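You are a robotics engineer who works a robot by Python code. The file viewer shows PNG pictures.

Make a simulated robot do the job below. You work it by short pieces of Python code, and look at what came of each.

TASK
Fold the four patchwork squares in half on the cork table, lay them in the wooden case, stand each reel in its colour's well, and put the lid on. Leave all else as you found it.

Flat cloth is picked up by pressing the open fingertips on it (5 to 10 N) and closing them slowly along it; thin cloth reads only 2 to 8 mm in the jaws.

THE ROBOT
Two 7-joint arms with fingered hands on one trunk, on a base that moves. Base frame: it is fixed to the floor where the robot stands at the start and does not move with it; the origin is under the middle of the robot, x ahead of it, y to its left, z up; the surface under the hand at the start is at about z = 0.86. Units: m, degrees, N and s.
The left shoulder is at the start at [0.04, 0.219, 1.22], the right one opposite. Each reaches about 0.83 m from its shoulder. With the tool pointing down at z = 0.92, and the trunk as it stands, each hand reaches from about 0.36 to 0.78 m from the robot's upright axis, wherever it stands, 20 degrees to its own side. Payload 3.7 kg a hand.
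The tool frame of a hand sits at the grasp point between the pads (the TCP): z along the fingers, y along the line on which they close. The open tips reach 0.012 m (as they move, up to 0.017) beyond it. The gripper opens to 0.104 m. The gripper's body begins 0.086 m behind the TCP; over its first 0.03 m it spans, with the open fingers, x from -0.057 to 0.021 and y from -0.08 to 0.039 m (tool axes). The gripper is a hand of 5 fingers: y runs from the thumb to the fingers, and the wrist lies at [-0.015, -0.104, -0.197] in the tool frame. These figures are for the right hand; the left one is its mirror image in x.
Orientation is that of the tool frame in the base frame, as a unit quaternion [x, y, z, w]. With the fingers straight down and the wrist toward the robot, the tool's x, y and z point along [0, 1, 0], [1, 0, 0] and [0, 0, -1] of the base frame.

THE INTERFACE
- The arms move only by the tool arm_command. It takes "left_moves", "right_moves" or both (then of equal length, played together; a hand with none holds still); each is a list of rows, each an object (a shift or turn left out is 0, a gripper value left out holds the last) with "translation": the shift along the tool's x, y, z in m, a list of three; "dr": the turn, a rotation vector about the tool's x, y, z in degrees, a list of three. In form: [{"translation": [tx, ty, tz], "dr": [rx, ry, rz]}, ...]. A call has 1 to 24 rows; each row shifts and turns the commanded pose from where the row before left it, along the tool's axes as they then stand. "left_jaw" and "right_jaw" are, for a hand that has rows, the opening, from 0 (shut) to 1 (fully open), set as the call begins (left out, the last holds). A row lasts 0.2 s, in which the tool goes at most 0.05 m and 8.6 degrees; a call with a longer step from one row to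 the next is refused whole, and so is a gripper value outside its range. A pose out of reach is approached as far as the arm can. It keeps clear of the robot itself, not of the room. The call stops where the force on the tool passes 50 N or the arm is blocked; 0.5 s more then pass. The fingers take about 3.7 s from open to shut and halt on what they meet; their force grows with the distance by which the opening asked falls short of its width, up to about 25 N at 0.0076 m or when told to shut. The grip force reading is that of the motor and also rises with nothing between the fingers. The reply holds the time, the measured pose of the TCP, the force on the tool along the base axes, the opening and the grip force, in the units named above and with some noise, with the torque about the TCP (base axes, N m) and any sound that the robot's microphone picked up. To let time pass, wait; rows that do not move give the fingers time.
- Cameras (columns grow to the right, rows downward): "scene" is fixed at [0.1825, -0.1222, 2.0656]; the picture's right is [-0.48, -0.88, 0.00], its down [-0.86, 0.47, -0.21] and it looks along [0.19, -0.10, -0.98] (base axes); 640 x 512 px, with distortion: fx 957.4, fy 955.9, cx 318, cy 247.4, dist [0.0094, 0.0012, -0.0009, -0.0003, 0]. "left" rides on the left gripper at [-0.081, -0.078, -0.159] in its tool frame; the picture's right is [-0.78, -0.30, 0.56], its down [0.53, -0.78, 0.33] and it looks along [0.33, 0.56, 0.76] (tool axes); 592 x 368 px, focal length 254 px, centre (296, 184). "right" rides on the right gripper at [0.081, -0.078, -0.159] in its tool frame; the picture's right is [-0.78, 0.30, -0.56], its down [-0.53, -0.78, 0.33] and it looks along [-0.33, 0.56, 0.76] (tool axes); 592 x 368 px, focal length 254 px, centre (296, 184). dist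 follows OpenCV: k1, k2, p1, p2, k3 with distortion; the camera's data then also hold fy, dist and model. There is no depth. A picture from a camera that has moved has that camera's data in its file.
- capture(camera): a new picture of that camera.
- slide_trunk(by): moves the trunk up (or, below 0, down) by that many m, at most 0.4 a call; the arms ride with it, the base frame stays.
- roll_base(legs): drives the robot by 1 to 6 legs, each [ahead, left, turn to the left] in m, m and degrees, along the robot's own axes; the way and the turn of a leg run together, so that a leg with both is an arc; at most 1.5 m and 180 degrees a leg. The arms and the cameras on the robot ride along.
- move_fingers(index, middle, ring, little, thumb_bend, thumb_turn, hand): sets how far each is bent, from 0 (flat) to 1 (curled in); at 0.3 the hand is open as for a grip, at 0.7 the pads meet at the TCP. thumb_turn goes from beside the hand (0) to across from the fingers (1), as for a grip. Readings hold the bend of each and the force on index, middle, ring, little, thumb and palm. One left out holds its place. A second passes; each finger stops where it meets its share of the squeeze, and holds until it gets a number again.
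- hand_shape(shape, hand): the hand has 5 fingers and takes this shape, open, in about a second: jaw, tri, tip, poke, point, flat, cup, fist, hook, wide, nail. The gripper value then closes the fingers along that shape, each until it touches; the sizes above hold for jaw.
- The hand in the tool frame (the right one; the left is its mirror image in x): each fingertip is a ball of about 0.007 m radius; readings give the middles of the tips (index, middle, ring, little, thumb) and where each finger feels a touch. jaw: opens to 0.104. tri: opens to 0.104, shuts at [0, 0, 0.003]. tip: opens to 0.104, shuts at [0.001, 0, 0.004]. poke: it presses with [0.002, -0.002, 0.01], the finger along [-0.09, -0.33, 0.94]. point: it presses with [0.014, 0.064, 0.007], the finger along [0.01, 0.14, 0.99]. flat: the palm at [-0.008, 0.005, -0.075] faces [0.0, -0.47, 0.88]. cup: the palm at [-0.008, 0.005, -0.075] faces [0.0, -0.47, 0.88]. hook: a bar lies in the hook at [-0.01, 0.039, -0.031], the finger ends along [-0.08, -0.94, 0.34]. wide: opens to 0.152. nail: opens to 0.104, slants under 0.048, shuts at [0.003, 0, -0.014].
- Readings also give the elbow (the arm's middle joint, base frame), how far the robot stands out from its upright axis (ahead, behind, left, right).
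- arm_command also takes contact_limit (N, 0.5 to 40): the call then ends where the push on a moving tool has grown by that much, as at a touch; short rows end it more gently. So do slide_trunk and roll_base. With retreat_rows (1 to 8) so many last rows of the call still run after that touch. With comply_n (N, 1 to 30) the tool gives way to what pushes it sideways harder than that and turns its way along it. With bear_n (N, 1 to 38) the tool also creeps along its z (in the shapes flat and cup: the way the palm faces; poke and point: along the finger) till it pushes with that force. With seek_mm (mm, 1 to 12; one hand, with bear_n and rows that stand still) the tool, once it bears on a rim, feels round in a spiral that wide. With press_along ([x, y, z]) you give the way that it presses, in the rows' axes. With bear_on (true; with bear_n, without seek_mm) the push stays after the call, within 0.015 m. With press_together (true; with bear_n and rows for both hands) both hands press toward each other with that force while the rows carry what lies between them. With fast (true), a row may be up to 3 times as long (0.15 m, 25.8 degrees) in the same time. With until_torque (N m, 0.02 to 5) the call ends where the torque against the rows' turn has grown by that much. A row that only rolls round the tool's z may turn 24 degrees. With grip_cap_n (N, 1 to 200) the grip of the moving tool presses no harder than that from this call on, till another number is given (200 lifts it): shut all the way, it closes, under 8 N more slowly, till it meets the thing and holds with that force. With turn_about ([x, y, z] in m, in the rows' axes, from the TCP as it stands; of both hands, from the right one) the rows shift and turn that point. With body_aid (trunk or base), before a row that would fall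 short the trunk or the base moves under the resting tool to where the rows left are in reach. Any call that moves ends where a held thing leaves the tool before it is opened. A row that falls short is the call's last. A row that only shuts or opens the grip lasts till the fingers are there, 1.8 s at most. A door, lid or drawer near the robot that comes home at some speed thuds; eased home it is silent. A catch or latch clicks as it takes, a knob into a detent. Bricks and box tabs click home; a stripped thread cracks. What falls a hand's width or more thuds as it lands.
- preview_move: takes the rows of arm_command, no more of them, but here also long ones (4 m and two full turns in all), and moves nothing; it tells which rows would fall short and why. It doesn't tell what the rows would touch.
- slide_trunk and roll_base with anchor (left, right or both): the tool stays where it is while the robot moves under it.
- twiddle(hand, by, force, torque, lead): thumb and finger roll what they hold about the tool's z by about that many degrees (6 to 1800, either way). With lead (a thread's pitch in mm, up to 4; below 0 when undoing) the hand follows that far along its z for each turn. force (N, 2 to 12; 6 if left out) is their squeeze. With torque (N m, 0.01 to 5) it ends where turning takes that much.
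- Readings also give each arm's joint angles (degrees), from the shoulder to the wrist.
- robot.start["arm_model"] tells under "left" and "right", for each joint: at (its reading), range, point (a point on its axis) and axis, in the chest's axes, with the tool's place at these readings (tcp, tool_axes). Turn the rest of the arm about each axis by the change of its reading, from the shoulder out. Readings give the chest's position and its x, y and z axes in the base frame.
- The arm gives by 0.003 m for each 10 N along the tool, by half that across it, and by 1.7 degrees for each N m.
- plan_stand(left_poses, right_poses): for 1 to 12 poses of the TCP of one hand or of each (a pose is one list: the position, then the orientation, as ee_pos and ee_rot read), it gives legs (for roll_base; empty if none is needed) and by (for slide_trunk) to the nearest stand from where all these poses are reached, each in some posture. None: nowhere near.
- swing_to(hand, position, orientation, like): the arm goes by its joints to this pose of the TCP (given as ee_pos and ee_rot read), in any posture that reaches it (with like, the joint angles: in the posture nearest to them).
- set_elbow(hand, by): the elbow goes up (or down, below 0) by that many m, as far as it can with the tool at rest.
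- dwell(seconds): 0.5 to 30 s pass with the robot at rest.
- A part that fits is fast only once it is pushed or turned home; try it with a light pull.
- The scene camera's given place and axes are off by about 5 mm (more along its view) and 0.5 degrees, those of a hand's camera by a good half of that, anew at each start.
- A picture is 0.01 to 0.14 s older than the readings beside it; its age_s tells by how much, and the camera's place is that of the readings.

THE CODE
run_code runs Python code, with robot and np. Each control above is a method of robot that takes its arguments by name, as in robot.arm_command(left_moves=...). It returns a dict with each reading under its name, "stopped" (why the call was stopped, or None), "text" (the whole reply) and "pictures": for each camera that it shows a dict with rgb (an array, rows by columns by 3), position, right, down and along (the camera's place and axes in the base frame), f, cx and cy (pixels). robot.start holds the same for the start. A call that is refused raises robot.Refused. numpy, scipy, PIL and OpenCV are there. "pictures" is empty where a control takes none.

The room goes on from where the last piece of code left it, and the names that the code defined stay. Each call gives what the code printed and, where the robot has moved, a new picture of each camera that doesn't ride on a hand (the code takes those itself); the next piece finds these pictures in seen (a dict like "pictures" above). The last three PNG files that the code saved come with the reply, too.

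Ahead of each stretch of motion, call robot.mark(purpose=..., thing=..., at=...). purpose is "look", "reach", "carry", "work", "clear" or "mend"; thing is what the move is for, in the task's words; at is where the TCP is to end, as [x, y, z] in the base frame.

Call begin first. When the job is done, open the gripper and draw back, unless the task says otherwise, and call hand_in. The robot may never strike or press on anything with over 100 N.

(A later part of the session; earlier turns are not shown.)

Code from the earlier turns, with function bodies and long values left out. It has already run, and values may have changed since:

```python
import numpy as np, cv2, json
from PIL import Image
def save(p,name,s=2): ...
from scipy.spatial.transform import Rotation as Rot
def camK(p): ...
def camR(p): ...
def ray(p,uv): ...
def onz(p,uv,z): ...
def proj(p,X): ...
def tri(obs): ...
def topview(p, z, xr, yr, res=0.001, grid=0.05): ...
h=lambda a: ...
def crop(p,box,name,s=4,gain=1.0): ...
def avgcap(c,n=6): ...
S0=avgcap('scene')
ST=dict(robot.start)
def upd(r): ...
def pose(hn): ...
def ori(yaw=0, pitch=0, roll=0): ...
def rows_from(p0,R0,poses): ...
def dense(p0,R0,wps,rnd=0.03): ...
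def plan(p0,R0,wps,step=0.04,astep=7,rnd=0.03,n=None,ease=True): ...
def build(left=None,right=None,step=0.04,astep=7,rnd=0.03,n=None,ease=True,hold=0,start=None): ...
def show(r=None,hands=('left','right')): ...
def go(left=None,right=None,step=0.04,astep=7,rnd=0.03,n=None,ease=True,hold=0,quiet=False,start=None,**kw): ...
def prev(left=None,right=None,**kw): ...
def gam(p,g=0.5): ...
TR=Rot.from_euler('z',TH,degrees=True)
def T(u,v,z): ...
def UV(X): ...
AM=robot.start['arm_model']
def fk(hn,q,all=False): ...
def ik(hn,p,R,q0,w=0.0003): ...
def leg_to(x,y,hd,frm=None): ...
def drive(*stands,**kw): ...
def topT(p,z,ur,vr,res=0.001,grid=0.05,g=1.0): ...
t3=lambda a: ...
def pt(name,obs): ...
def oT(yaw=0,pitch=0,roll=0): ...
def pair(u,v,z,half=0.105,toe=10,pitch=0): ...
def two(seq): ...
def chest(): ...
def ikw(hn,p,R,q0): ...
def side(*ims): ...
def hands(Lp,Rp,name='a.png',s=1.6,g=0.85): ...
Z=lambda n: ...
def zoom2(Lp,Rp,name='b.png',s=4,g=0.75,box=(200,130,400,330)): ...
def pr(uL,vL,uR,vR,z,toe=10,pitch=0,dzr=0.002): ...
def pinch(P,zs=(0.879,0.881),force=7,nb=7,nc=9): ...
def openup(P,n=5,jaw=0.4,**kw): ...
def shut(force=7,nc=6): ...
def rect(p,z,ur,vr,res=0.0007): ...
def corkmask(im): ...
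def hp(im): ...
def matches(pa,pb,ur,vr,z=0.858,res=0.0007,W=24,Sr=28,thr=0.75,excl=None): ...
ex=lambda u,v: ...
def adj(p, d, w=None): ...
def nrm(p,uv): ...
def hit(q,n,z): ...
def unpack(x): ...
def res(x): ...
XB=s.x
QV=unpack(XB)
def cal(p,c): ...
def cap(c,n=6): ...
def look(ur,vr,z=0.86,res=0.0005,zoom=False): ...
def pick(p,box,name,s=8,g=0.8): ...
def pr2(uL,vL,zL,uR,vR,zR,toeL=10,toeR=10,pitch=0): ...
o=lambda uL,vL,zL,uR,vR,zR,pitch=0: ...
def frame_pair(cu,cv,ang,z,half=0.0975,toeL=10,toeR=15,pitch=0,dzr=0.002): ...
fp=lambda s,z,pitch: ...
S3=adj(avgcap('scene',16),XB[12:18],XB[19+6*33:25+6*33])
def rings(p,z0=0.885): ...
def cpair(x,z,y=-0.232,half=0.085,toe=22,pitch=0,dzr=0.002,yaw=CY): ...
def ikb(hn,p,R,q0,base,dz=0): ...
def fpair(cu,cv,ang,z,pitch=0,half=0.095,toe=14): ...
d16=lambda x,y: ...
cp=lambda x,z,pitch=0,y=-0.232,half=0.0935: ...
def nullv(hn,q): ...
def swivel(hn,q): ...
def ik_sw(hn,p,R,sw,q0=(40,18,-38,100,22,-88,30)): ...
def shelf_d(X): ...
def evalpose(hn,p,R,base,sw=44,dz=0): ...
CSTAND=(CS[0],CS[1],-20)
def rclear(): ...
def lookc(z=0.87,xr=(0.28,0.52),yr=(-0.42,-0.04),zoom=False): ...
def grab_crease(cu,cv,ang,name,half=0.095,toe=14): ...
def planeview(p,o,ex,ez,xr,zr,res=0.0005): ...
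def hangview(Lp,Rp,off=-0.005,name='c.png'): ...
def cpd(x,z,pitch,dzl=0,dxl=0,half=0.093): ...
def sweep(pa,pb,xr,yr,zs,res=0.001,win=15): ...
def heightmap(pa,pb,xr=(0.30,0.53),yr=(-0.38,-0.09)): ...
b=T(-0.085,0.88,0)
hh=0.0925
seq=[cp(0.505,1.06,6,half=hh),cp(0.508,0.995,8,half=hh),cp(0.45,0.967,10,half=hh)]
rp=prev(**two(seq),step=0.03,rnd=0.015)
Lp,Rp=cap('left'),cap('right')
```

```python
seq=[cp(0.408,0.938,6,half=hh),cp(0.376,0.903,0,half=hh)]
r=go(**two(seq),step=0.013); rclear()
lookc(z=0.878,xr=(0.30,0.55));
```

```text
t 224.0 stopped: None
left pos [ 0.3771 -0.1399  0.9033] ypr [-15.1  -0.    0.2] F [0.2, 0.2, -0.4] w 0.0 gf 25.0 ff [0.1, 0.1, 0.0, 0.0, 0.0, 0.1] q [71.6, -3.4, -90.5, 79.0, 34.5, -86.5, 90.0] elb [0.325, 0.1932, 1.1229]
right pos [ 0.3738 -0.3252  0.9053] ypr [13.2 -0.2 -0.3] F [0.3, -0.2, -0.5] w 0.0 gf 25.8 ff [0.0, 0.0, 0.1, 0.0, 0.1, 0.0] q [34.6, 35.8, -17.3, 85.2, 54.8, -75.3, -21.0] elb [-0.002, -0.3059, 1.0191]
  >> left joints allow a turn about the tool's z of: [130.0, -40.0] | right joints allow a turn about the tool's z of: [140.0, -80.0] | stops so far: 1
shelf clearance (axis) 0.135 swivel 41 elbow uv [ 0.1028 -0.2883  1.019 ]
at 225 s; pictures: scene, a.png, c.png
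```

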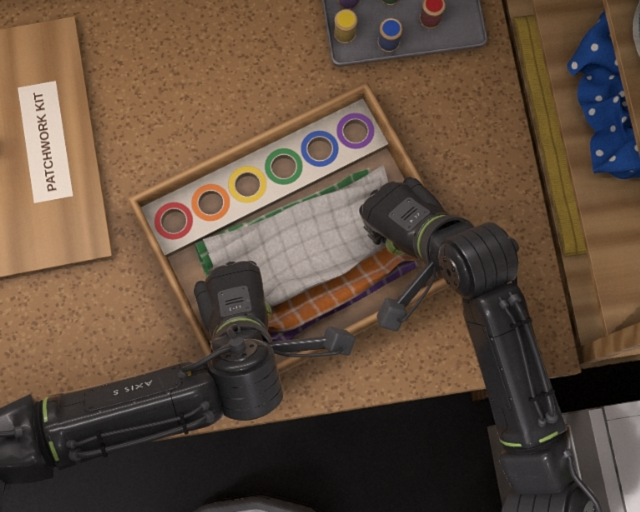

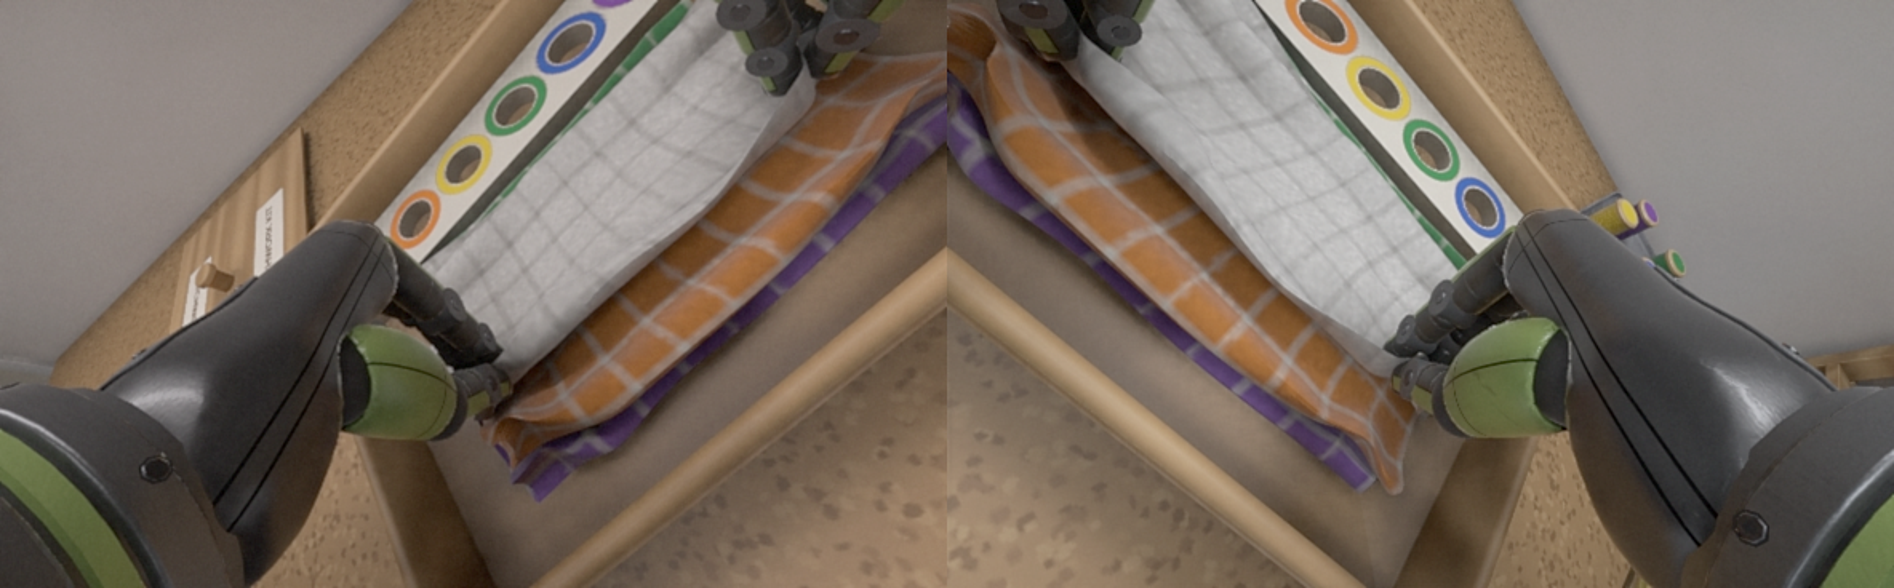

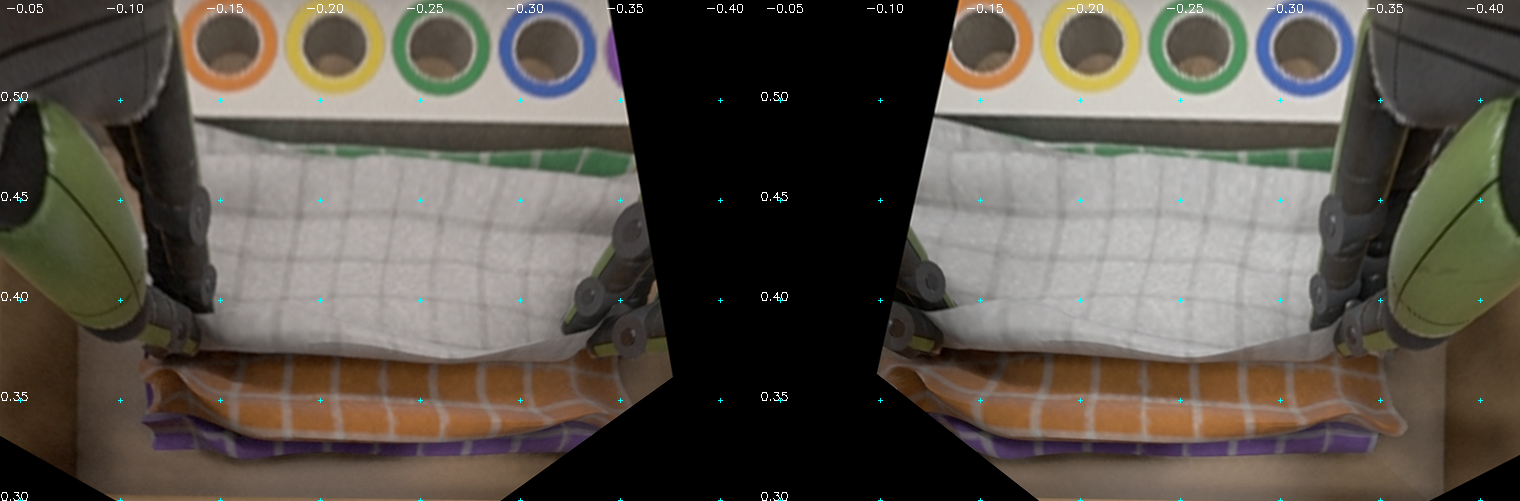

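```python
robot.mark(purpose='clear',thing='white patchwork square',at=list(cp(0.44,0.99)[0][0]))
r=go(**two([cp(0.376,0.907,0,half=0.093)]),n=3,left_jaw=0.18,right_jaw=0.18)
r=go(**two([cp(0.376,0.945,0),cp(0.44,0.995,0,y=-0.228)]),step=0.025,left_jaw=0.3,right_jaw=0.3); rclear()
Lp,Rp=lookc(z=0.882); H=heightmap(Lp,Rp)
```

```text
t 225.9 stopped: None
left pos [ 0.3777 -0.1384  0.9067] ypr [-15.1   0.1   0.1] F [-0.1, 0.4, -0.7] w 0.0172 gf 0.0 ff [0.0, 0.0, 0.0, 0.1, 0.0, 0.1] q [71.8, -3.1, -90.2, 79.6, 34.7, -86.9, 89.9] elb [0.326, 0.1947, 1.125]
right pos [ 0.375  -0.325   0.9089] ypr [12.7  0.3  0.2] F [0.3, -0.1, -0.3] w 0.0207 gf 0.0 ff [0.0, 0.0, 0.0, 0.1, 0.1, 0.0] q [34.8, 35.8, -17.0, 85.3, 54.9, -75.5, -20.4] elb [-0.0008, -0.306, 1.0202]
  >> left joints allow a turn about the tool's z of: [130.0, -50.0] | right joints allow a turn about the tool's z of: [140.0, -80.0] | stops so far: 1
t 227.8 stopped: None
left pos [ 0.4416 -0.1346  0.995 ] ypr [-14.7  -0.1  -0.1] F [0.0, 0.1, -0.4] w 0.03 gf 0.1 ff [0.0, 0.0, 0.0, 0.1, 0.0, 0.1] q [80.7, -0.6, -82.5, 74.5, 42.7, -87.3, 78.8] elb [0.343, 0.203, 1.1739]
right pos [ 0.4383 -0.3214  0.9971] ypr [13.2 -0.3 -0.1] F [0.0, -0.2, -0.3] w 0.0322 gf 0.1 ff [0.1, 0.0, 0.0, 0.0, 0.0, 0.0] q [54.1, 29.6, -22.0, 73.5, 53.3, -83.5, -19.6] elb [0.0781, -0.3021, 1.073]
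  >> left joints allow a turn about the tool's z of: [110.0, -50.0] | right joints allow a turn about the tool's z of: [140.0, -50.0] | stops so far: 1
shelf clearance (axis) 0.153 swivel 35 elbow uv [ 0.1769 -0.2581  1.073 ]
       100  120  140  160  180  200  220  240  260  280  300  320  340  360
0.525    8   17   18   60   59   59   58   56   58   14   57   14   10   11
0.515   15   18   18   17   17   16   16   16   16   14   14   12   12   12
0.505   10   19   17   16   17   15   15   16   13   14   15   11   13   13
0.495   18   20   17   17    4    4    1    0    0    0   -1   -1   -1    2
0.485   28   30   29   26   23   23   21   19   17   17   14   14   15   14
0.475   41   44   49   43   43   42   41   39   37   35   34   36   34   35
0.465   51   60   17   18   59   61   60   58   58   49   45   47    9   49
0.455    3   19   17   17   14    8    6   54    8   10   22   17   13   -6
0.445   15   16   15   12    7    6    5    5    5    5   34   12   12    3
0.435   25   21   18   11    7    6    6    5    5    5    5    5    7    4
0.425   24   27   22   12    8    7    6    6    7    8    7   56    9    5
0.415   22   28   23   13   10    9    8    9   10   11    9    9    9    5
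0.405    .   26   24   14   13   13   14   15   13   15   12   10   10    5
0.395    .   24   22   16   16   16   17   18   17   17   15   11    9    .
0.385    .    .   21   19   18   17   17   18   18   17   14   10    7    .
0.375    .    .   20   21   21   18   18   18   18   16   13   10    .    .
0.365    .    .    .   21   22   19   19   18   16   16   12    .    .    .
0.355    .    .    .    6   19   20   37   17   15   16    .    .    .    .
0.345    .    .    .    .   20   18   19   20   19   15    .    .    .    .
0.335    .    .    .    .    .   21   21   20   19    .    .    .    .    .
0.325    .    .    .    .    .    .   31    .    .    .    .    .    .    .
0.315    .    .    .    .    .    .    5    0    .    .    .    .    .    .
0.305    .    .    .    .    .    .   -6    .    .    .    .    .    .    .
at 228 s; pictures: scene, a.png, c.png
```

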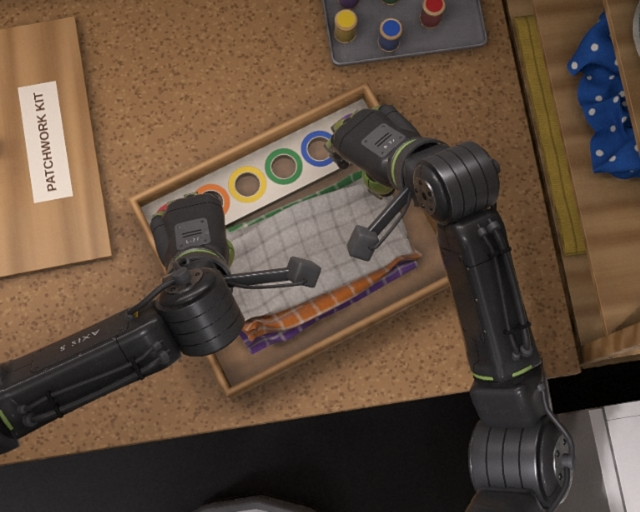

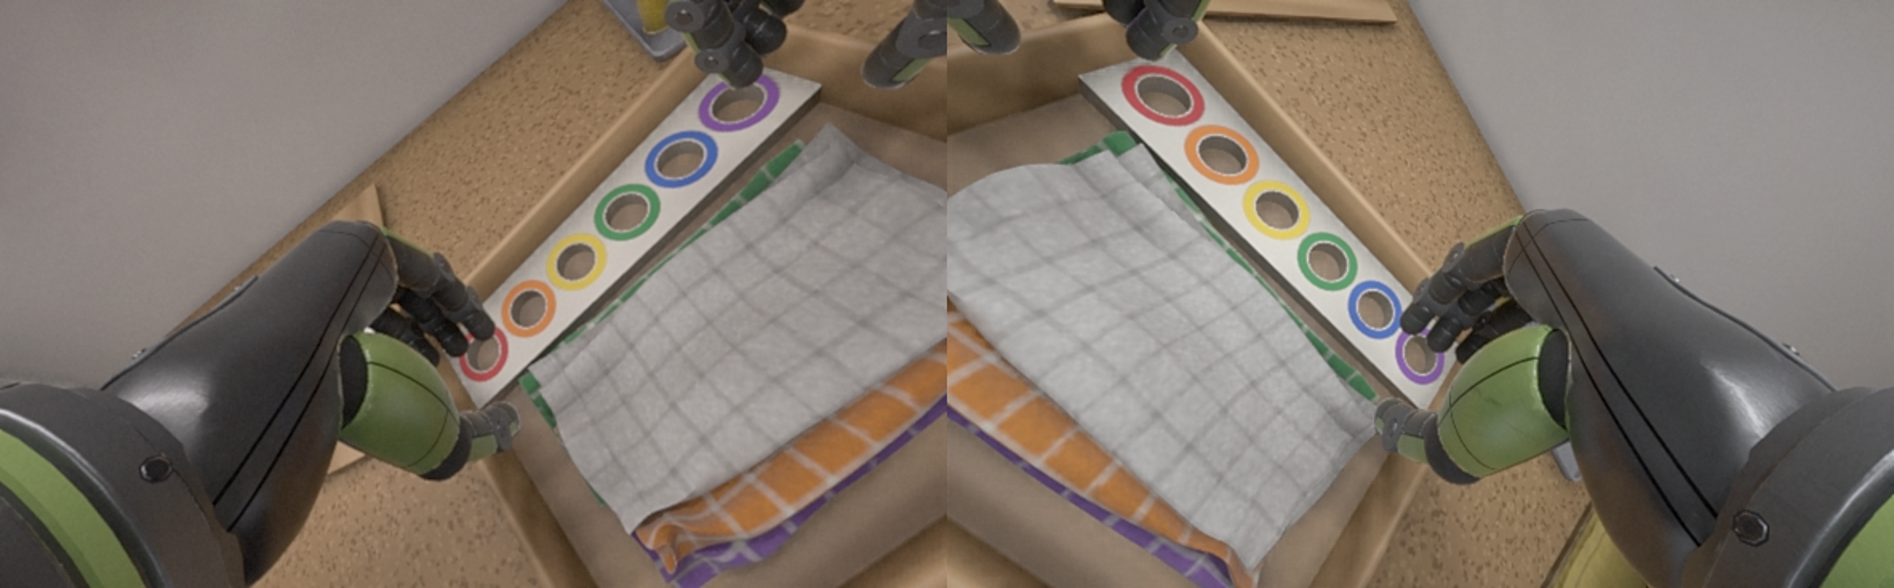

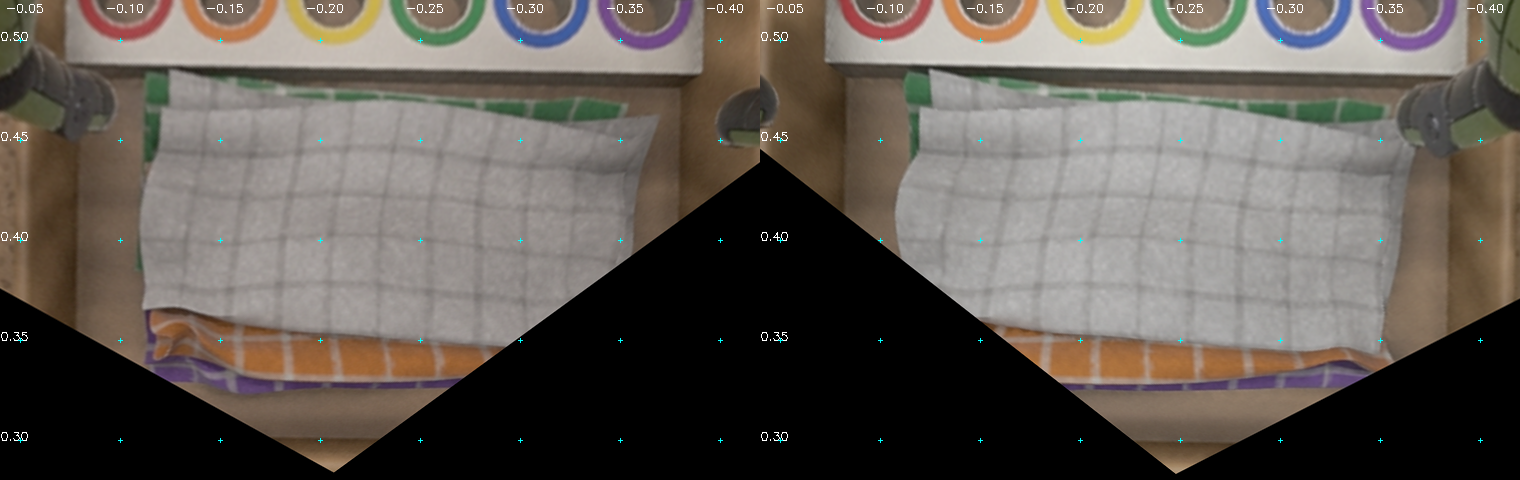

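```python
Rq=QV[32]
a=pick(S3,(310,0,500,75),None,s=8)
b=pick(Rq,(305,55,420,150),None,s=8)
c=pick(QV[14],(455,135,520,200),None,s=8,g=0.7)
W=max(a.shape[1],b.shape[1]+c.shape[1]); can=np.zeros((a.shape[0]+b.shape[0],W,3),np.uint8)
can[:a.shape[0],:a.shape[1]]=a; can[a.shape[0]:,:b.shape[1]]=b; can[a.shape[0]:a.shape[0]+c.shape[0],b.shape[1]:b.shape[1]+c.shape[1]]=c
Image.fromarray(can).save('a.png')
Image.fromarray(np.concatenate([side(*[topT(p,z,(0.66,0.90),(-0.40,-0.12),res=0.0005,grid=0.02,g=0.8) for p in (S3,Rq)]) for z in (0.902,0.862)],0)).save('b.png')
```

```text
at 228 s; pictures: a.png, b.png
```

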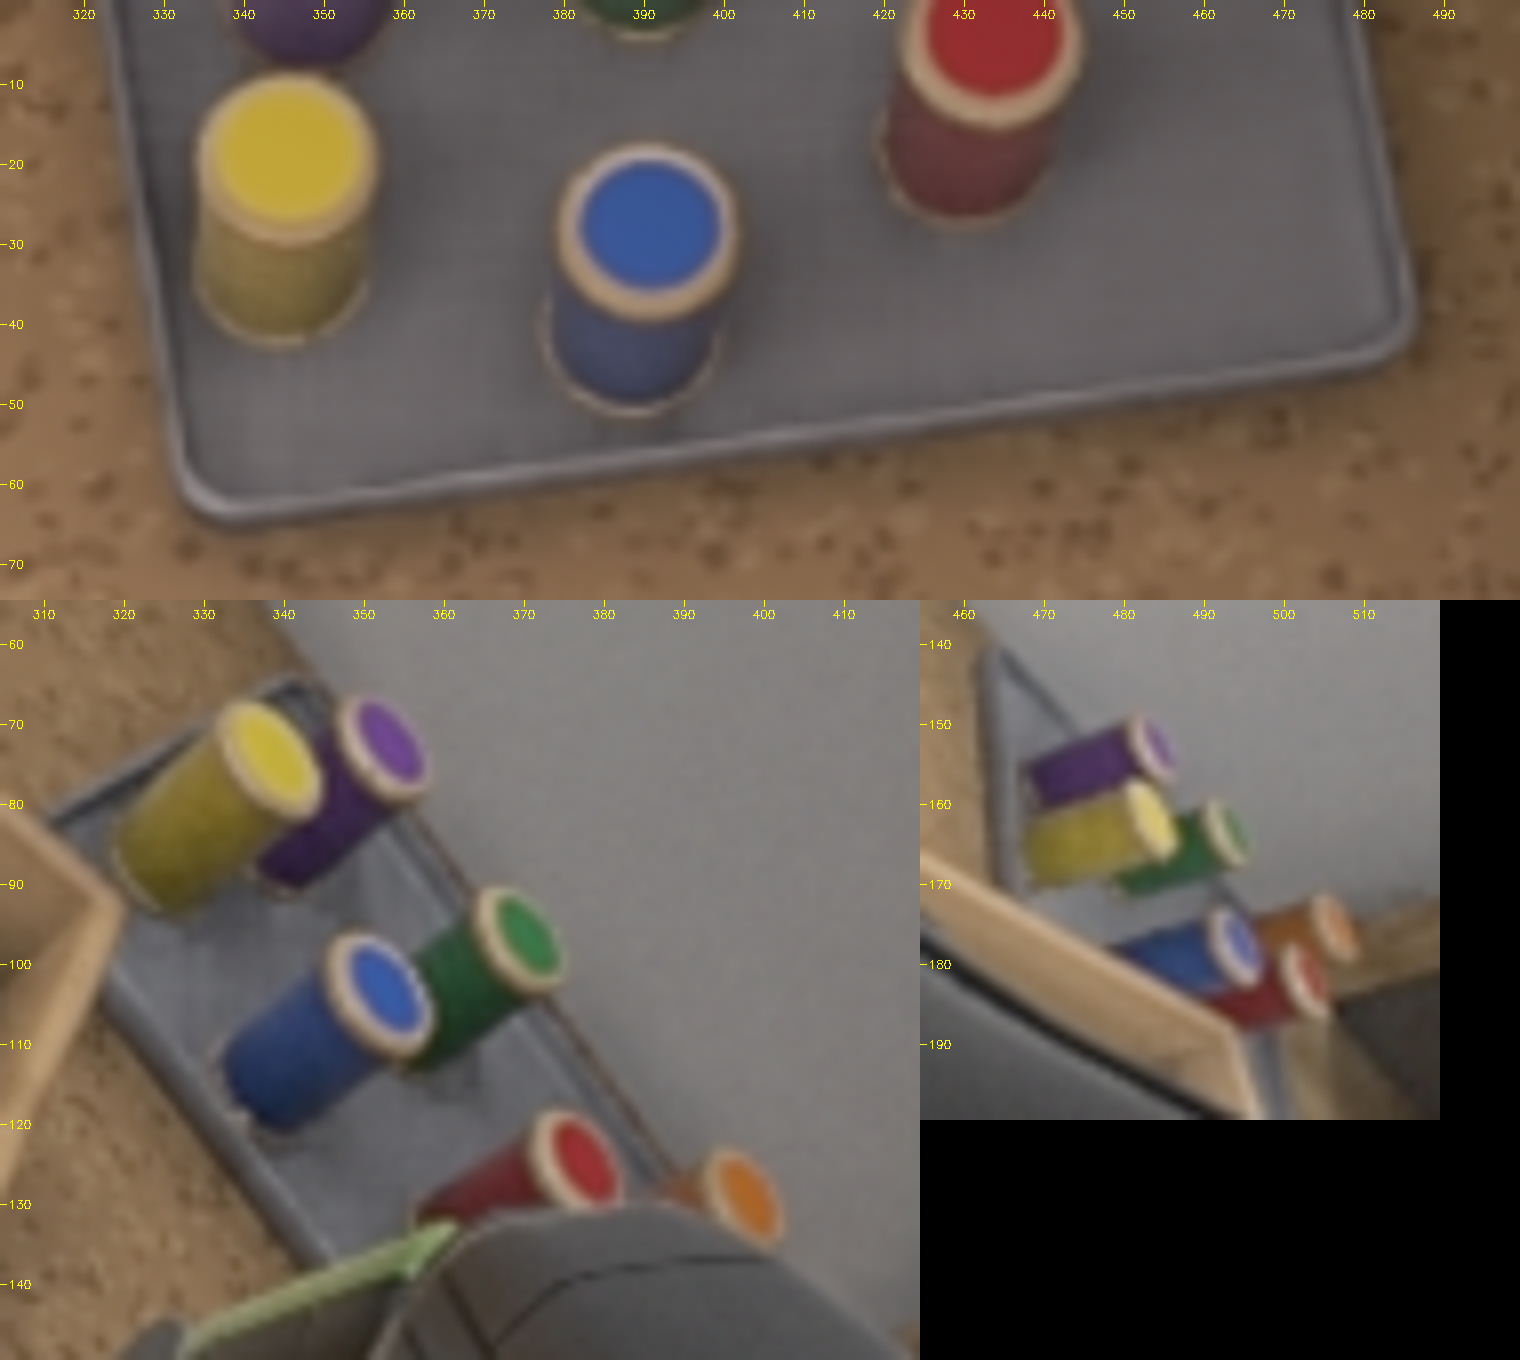

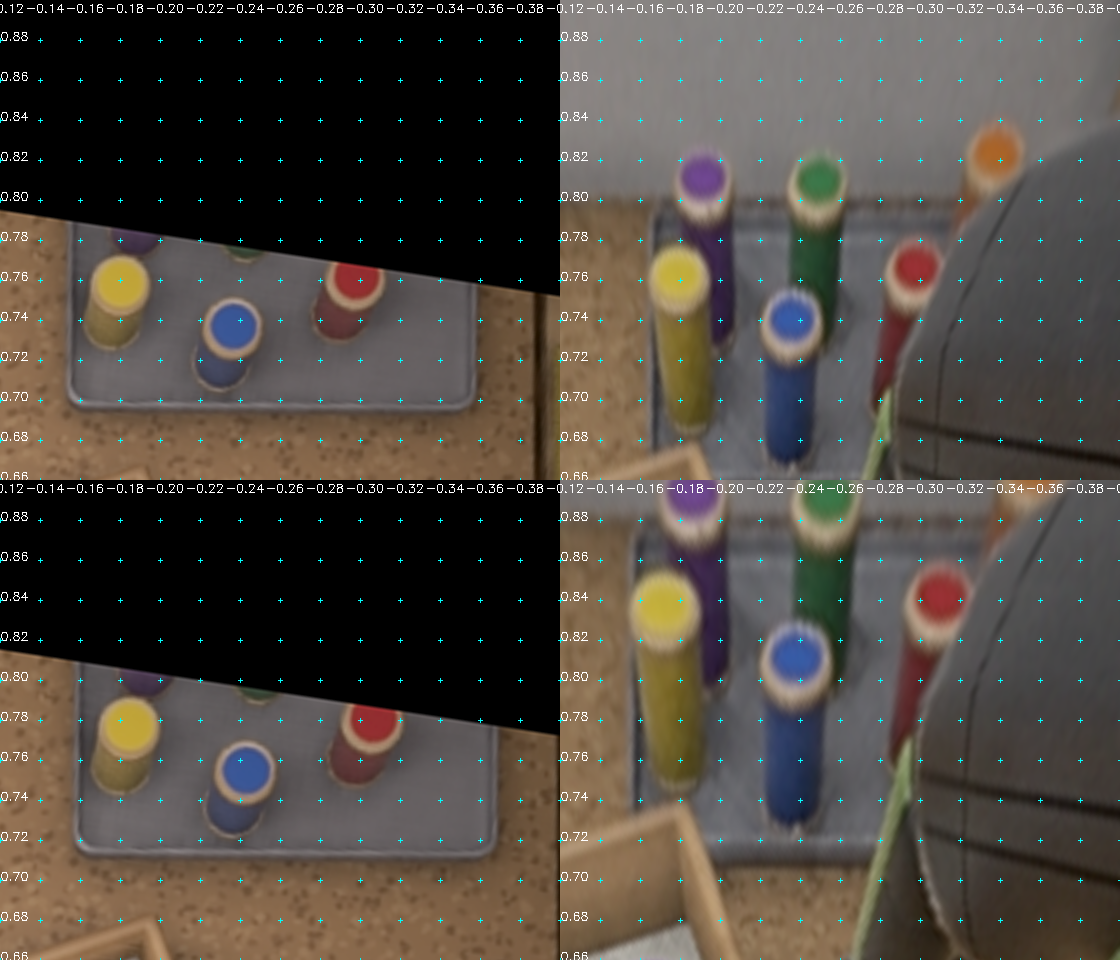

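```python
pR,RR=pose('right'); pL,RL=pose('left')
def toolview(p,hn,x0,yr=(-0.07,0.07),zr=(-0.08,0.03),res=0.0002,st=None):
    st=st or ST; o=np.array(st[hn+'_ee_pos']); R=Rot.from_quat(st[hn+'_ee_rot'])
    ys=np.arange(yr[0],yr[1],res); zs=np.arange(zr[0],zr[1],res); YY,ZZ=np.meshgrid(ys,zs)
    uv=proj(p,o+R.apply(np.c_[np.full(YY.size,x0),YY.ravel(),ZZ.ravel()]))
    im=np.ascontiguousarray(cv2.remap(gam(p,0.5)['rgb'],uv[:,0].reshape(YY.shape).astype(np.float32),uv[:,1].reshape(YY.shape).astype(np.float32),cv2.INTER_CUBIC))
    for z in np.arange(-0.08,0.031,0.01):
        r=int((z-zr[0])/res); cv2.putText(im,f'{z:.2f}',(0,r),0,0.4,(255,255,0),1)
        for y in np.arange(-0.07,0.071,0.01): cv2.drawMarker(im,(int((y-yr[0])/res),r),(0,255,255) if abs(y)>1e-6 else (255,0,0),cv2.MARKER_CROSS,5,1)
    for t in st[hn+'_fingertips']: cv2.circle(im,(int((t[1]-yr[0])/res),int((t[2]-zr[0])/res)),int(0.007/res),(255,0,255),1)
    return im
Image.fromarray(side(toolview(Lp,'right',0.004),toolview(Rp,'right',0.004))).save('a.png')
print(ST['right_fingertips'])
for c in (200,260,320,380,440): print(c,UV(onz(S3,(c,511),0.85)))
pick(S0,(160,400,640,512),'b.png',s=3,g=0.5);
```

```text
[[0.0056, 0.0223, 0.0038], [-0.0112, 0.023, 0.0035], [-0.0281, 0.0237, -0.0008], [-0.0428, 0.0244, -0.0121], [-0.0001, -0.0232, 0.003]]
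200 [0.1684 0.0942 0.85  ]
260 [0.157  0.0218 0.85  ]
320 [ 0.1456 -0.0507  0.85  ]
380 [ 0.1342 -0.1232  0.85  ]
440 [ 0.1228 -0.1958  0.85  ]
at 228 s; pictures: a.png, b.png
```

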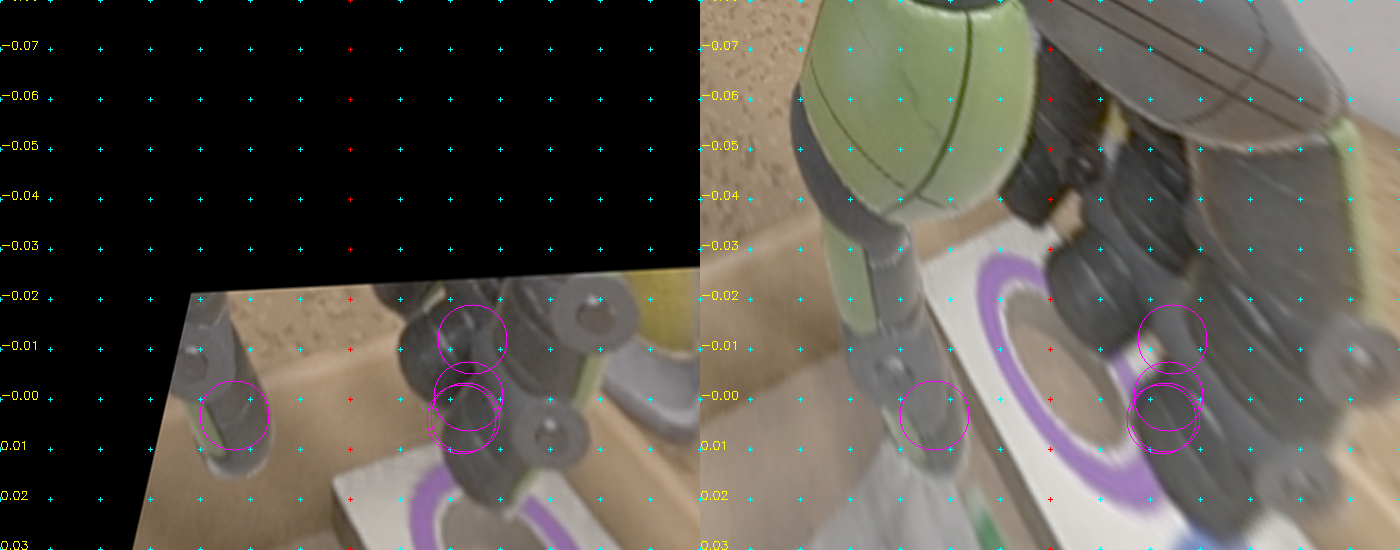

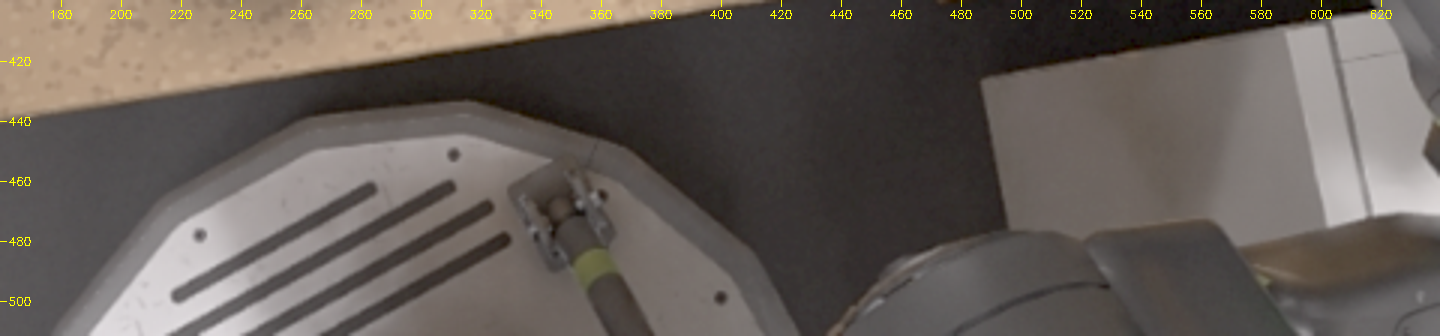

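```python
def mkfk(hn):
    m=AM[hn]; A=np.array(m['axis'],float); A/=np.linalg.norm(A,axis=1)[:,None]; Pn=np.array(m['point']); at=np.array(m['at']); Tt=np.array(m['tool_axes']).T; tc=np.array(m['tcp'])
    u,s,vt=np.linalg.svd(Tt); Tt=u@vt
    K=[np.array([[0,-a[2],a[1]],[a[2],0,-a[0]],[-a[1],a[0],0]]) for a in A]; K2=[k@k for k in K]; I=np.eye(3)
    def f(q):
        R=I;t=np.zeros(3);pts=np.zeros((7,3));ax=np.zeros((7,3)); d=np.radians(q-at); s=np.sin(d);c=1-np.cos(d)
        for i in range(7):
            pts[i]=R@Pn[i]+t; ax[i]=R@A[i]; Ri=I+s[i]*K[i]+c[i]*K2[i]; t=t+R@(Pn[i]-Ri@Pn[i]); R=R@Ri
        return R@tc+t,R@Tt,pts,ax
    return f
FK={k:mkfk(k) for k in('left','right')}
def sw_(pts,sg):
    s=pts[1];w=pts[5];e=pts[3];a=(w-s)/np.linalg.norm(w-s); dn=np.array([0,0,-1.])+a*a[2]; dn/=np.linalg.norm(dn); o=np.cross(a,dn); o*=np.sign(o[1])*sg
    return np.arctan2((e-s)@o,(e-s)@dn),a,e-s-a*((e-s)@a)
def fik(hn,p,Rm,sw,q0=(50,15,-35,75,28,-80,15)):
    rg=np.array(AM[hn]['range']); q=np.array(q0,float); sg=1 if hn=='left' else -1
    for it in range(40):
        a,b,pts,ax=FK[hn](q); E=Rm@b.T; w=0.5*np.array([E[2,1]-E[1,2],E[0,2]-E[2,0],E[1,0]-E[0,1]])
        s0,axx,rad=sw_(pts,sg); tan=np.cross(axx,rad); tan/=(tan@tan)
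        Js=np.array([np.cross(ax[i],pts[3]-pts[i])@tan if i<3 else 0 for i in range(7)])*sg
        e=np.r_[(p-a)*3,w,0.15*(np.radians(sw)-s0)]
        if np.abs(e).max()<2e-4: break
        J=np.vstack([3*np.cross(ax,a-pts).T,ax.T,0.15*Js])
        dq=np.degrees(J.T@np.linalg.solve(J@J.T+1e-3*np.eye(7),e)); dq*=min(1,20/np.abs(dq).max())
        q=np.clip(q+dq,rg[:,0]+3,rg[:,1]-3)
    return q,np.linalg.norm(p-a)+0.2*np.linalg.norm(w),pts,np.degrees(s0)
TRm=TR.as_matrix()
def ev(hn,p,R,base,sw=35,dz=0):
    C=Rot.from_euler('z',base[2],degrees=True).as_matrix(); c=np.array([base[0],base[1],1.22+dz])
    q,e,pts,s=fik(hn,C.T@(np.array(p)-c),C.T@R.as_matrix(),sw); W=pts@C.T+c
    t=np.linspace(0,1,9)[:,None]; Q=np.vstack([W[1]+(W[3]-W[1])*t,W[3]+(W[5]-W[3])*t])@TRm
    d=np.hypot(np.maximum(0.265-Q[:,0],0),np.maximum(Q[:,1]+0.40,0)).min()
    return q,e,d,W[3]@TRm,s
print(ev('right',*pose('right'),ST['robot x, y, heading'],35),ST['right_joint angles'])
REEL={'yellow':(0.758,-0.180),'blue':(0.736,-0.2365),'red':(0.760,-0.298),'purple':(0.806,-0.191),'green':(0.805,-0.249),'orange':(0.818,-0.337)}
WELL={'red':(0.5245,-0.104),'orange':(0.5235,-0.156),'yellow':(0.523,-0.2085),'green':(0.522,-0.261),'blue':(0.521,-0.313),'purple':(0.520,-0.3655)}
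YAW={'yellow':12,'blue':-25,'red':-30,'purple':-25,'green':-30,'orange':-38}
for u in(0.04,0.08):
  for v in(-0.06,0.0,0.05):
    for hd in(-20,-8,5):
        b=T(u,v,0); base=(b[0],b[1],hd)
        A=[ev('right',T(*REEL[k],0.901),ori(YAW[k],10),base) for k in REEL]
        B=[ev('right',(*WELL[k],z),ori(-10,10),base) for k in('red','purple') for z in(0.914,0.97)]
        print(u,v,hd,'reel err',np.round([x[1]*1000 for x in A]),'elbow',np.round([x[0][3] for x in A]),'clr',round(min(x[2] for x in A),3),'well err',round(max(x[1] for x in B),3),'clr',np.round([x[2] for x in B],3),'ez',round(min(x[3][2] for x in B),3))
```

```text
(array([ 54.7155,  29.7261, -22.0837,  71.2467,  53.8993, -82.7702, -20.93  ]), np.float64(1.870183268767467e-05), np.float64(0.15390941017005552), array([ 0.1754, -0.2556,  1.0755]), np.float64(35.06133166795305)) [54.1, 29.6, -22.0, 73.5, 53.3, -83.5, -19.6]
0.04 -0.06 -20 reel err [  0.   0.   0.  10.   0. 104.] elbow [38. 63. 53.  8. 18.  6.] clr 0.05 well err 0.0 clr [0.168 0.171 0.029 0.029] ez 0.981
0.04 -0.06 -8 reel err [0. 0. 0. 0. 0. 0.] elbow [61. 78. 70. 50. 52. 43.] clr 0.034 well err 0.0 clr [0.162 0.166 0.022 0.023] ez 0.967
0.04 -0.06 5 reel err [0. 0. 0. 0. 0. 0.] elbow [76. 91. 84. 69. 70. 63.] clr 0.031 well err 0.0 clr [0.168 0.174 0.025 0.026] ez 0.956
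0.04 0.0 -20 reel err [  0.   0.   0.   0.   0. 176.] elbow [36. 63. 51. 18. 19.  5.] clr 0.085 well err 0.0 clr [0.19  0.198 0.065 0.058] ez 0.979
0.04 0.0 -8 reel err [0. 0. 0. 0. 0. 0.] elbow [59. 78. 68. 52. 52. 38.] clr 0.07 well err 0.0 clr [0.186 0.199 0.059 0.054] ez 0.966
0.04 0.0 5 reel err [0. 0. 0. 0. 0. 0.] elbow [74. 90. 81. 70. 69. 58.] clr 0.071 well err 0.0 clr [0.185 0.205 0.068 0.06 ] ez 0.956
0.04 0.05 -20 reel err [  0.   0.   0.   0.  91. 144.] elbow [31. 61. 46. 17.  5. 13.] clr 0.112 well err 0.0 clr [0.202 0.213 0.099 0.087] ez 0.972
0.04 0.05 -8 reel err [0. 0. 0. 0. 0. 0.] elbow [56. 76. 64. 52. 49. 30.] clr 0.092 well err 0.0 clr [0.197 0.211 0.097 0.084] ez 0.96
0.04 0.05 5 reel err [0. 0. 0. 0. 0. 0.] elbow [70. 87. 76. 69. 66. 52.] clr 0.092 well err 0.0 clr [0.194 0.214 0.11  0.094] ez 0.951
0.08 -0.06 -20 reel err [0. 0. 0. 0. 0. 0.] elbow [59. 77. 69. 47. 50. 41.] clr 0.029 well err 0.0 clr [0.156 0.16  0.017 0.019] ez 0.969
0.08 -0.06 -8 reel err [0. 0. 0. 0. 0. 0.] elbow [75. 90. 83. 67. 69. 62.] clr 0.018 well err 0.0 clr [0.153 0.158 0.013 0.015] ez 0.958
0.08 -0.06 5 reel err [0. 0. 0. 0. 0. 0.] elbow [ 88. 101.  94.  82.  83.  77.] clr 0.02 well err 0.001 clr [0.164 0.168 0.017 0.019] ez 0.95
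0.08 0.0 -20 reel err [0. 0. 0. 0. 0. 0.] elbow [58. 77. 67. 50. 50. 37.] clr 0.064 well err 0.0 clr [0.184 0.194 0.052 0.048] ez 0.967
0.08 0.0 -8 reel err [0. 0. 0. 0. 0. 0.] elbow [74. 90. 81. 68. 68. 59.] clr 0.056 well err 0.0 clr [0.182 0.198 0.05  0.047] ez 0.957
0.08 0.0 5 reel err [0. 0. 0. 0. 0. 0.] elbow [ 86. 100.  92.  83.  82.  73.] clr 0.061 well err 0.003 clr [0.183 0.208 0.062 0.055] ez 0.95
0.08 0.05 -20 reel err [0. 0. 0. 0. 0. 0.] elbow [55. 75. 64. 50. 48. 29.] clr 0.092 well err 0.0 clr [0.195 0.209 0.088 0.077] ez 0.963
0.08 0.05 -8 reel err [0. 0. 0. 0. 0. 0.] elbow [71. 88. 77. 68. 66. 54.] clr 0.09 well err 0.0 clr [0.19  0.21  0.09  0.078] ez 0.954
0.08 0.05 5 reel err [0. 0. 0. 0. 0. 0.] elbow [82. 98. 88. 81. 79. 67.] clr 0.092 well err 0.0 clr [0.188 0.214 0.108 0.092] ez 0.948
at 228 s; pictures: none, as the robot has not moved
```

```python
Sn=adj(avgcap('scene',8),XB[12:18],XB[19+6*33:25+6*33])
Image.fromarray(np.asarray(Sn['rgb']).astype(np.uint8)).resize((1280,1024),Image.BICUBIC).save('s.png')
Image.fromarray(topT(Sn,0.90,(0.2,0.92),(-0.5,0.55),0.001,0.05)).save('t.png')
show(); print(ST['robot x, y, heading'], ST['chest position'], ST['trunk travel left (down, up)'], ST['stands out'])
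print(ST['right_fingertips'], ST['right_bend'])
print(robot.start['arm_model']['right'])
```

```text
left pos [ 0.4416 -0.1346  0.995 ] ypr [-14.7  -0.1  -0.1] F [0.0, 0.1, -0.4] w 0.03 gf 0.1 ff [0.0, 0.0, 0.0, 0.1, 0.0, 0.1] q [80.7, -0.6, -82.5, 74.5, 42.7, -87.3, 78.8] elb [0.343, 0.203, 1.1739]
right pos [ 0.4383 -0.3214  0.9971] ypr [13.2 -0.3 -0.1] F [0.0, -0.2, -0.3] w 0.0322 gf 0.1 ff [0.1, 0.0, 0.0, 0.0, 0.0, 0.0] q [54.1, 29.6, -22.0, 73.5, 53.3, -83.5, -19.6] elb [0.0781, -0.3021, 1.073]
[-0.056, 0.1404, -19.9] [-0.0528, 0.1365, 1.2218] [-0.46, 0.012] [0.69, 0.3, 0.27, 0.44]
[[0.0056, 0.0223, 0.0038], [-0.0112, 0.023, 0.0035], [-0.0281, 0.0237, -0.0008], [-0.0428, 0.0244, -0.0121], [-0.0001, -0.0232, 0.003]] [0.58, 0.58, 0.58, 0.58, 0.57, 1.0]
{'at': [-26.79, 45.88, 47.27, 141.11, 61.44, -90.34, 13.87], 'range': [[-66.0, 170.0], [-23.0, 147.0], [-147.0, 147.0], [2.0, 144.0], [-164.0, 164.0], [-115.0, 115.0], [-172.0, 172.0]], 'point': [[0.0384, -0.1481, 0.0009], [0.0384, -0.2166, 0.0011], [0.0086, -0.285, -0.0579], [-0.044, -0.455, -0.1923], [0.0376, -0.4496, -0.1424], [0.1915, -0.402, -0.0254], [0.2245, -0.4017, -0.0695]], 'axis': [[0.0, -1.0, 0.0021], [-0.8932, 0.0009, 0.4496], [-0.313, -0.7192, -0.6203], [-0.4372, -0.4707, 0.7664], [0.773, 0.2389, 0.5877], [0.1948, -0.971, 0.1385], [0.5992, 0.0061, -0.8006]], 'slides': [False, False, False, False, False, False, False], 'tcp': [0.2953, -0.3856, -0.2229], 'tool_axes': [[-0.003, 1.0, 0.0053], [1.0, 0.003, -0.0033], [-0.0033, 0.0053, -1.0]]}
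at 228 s; pictures: s.png, t.png
```

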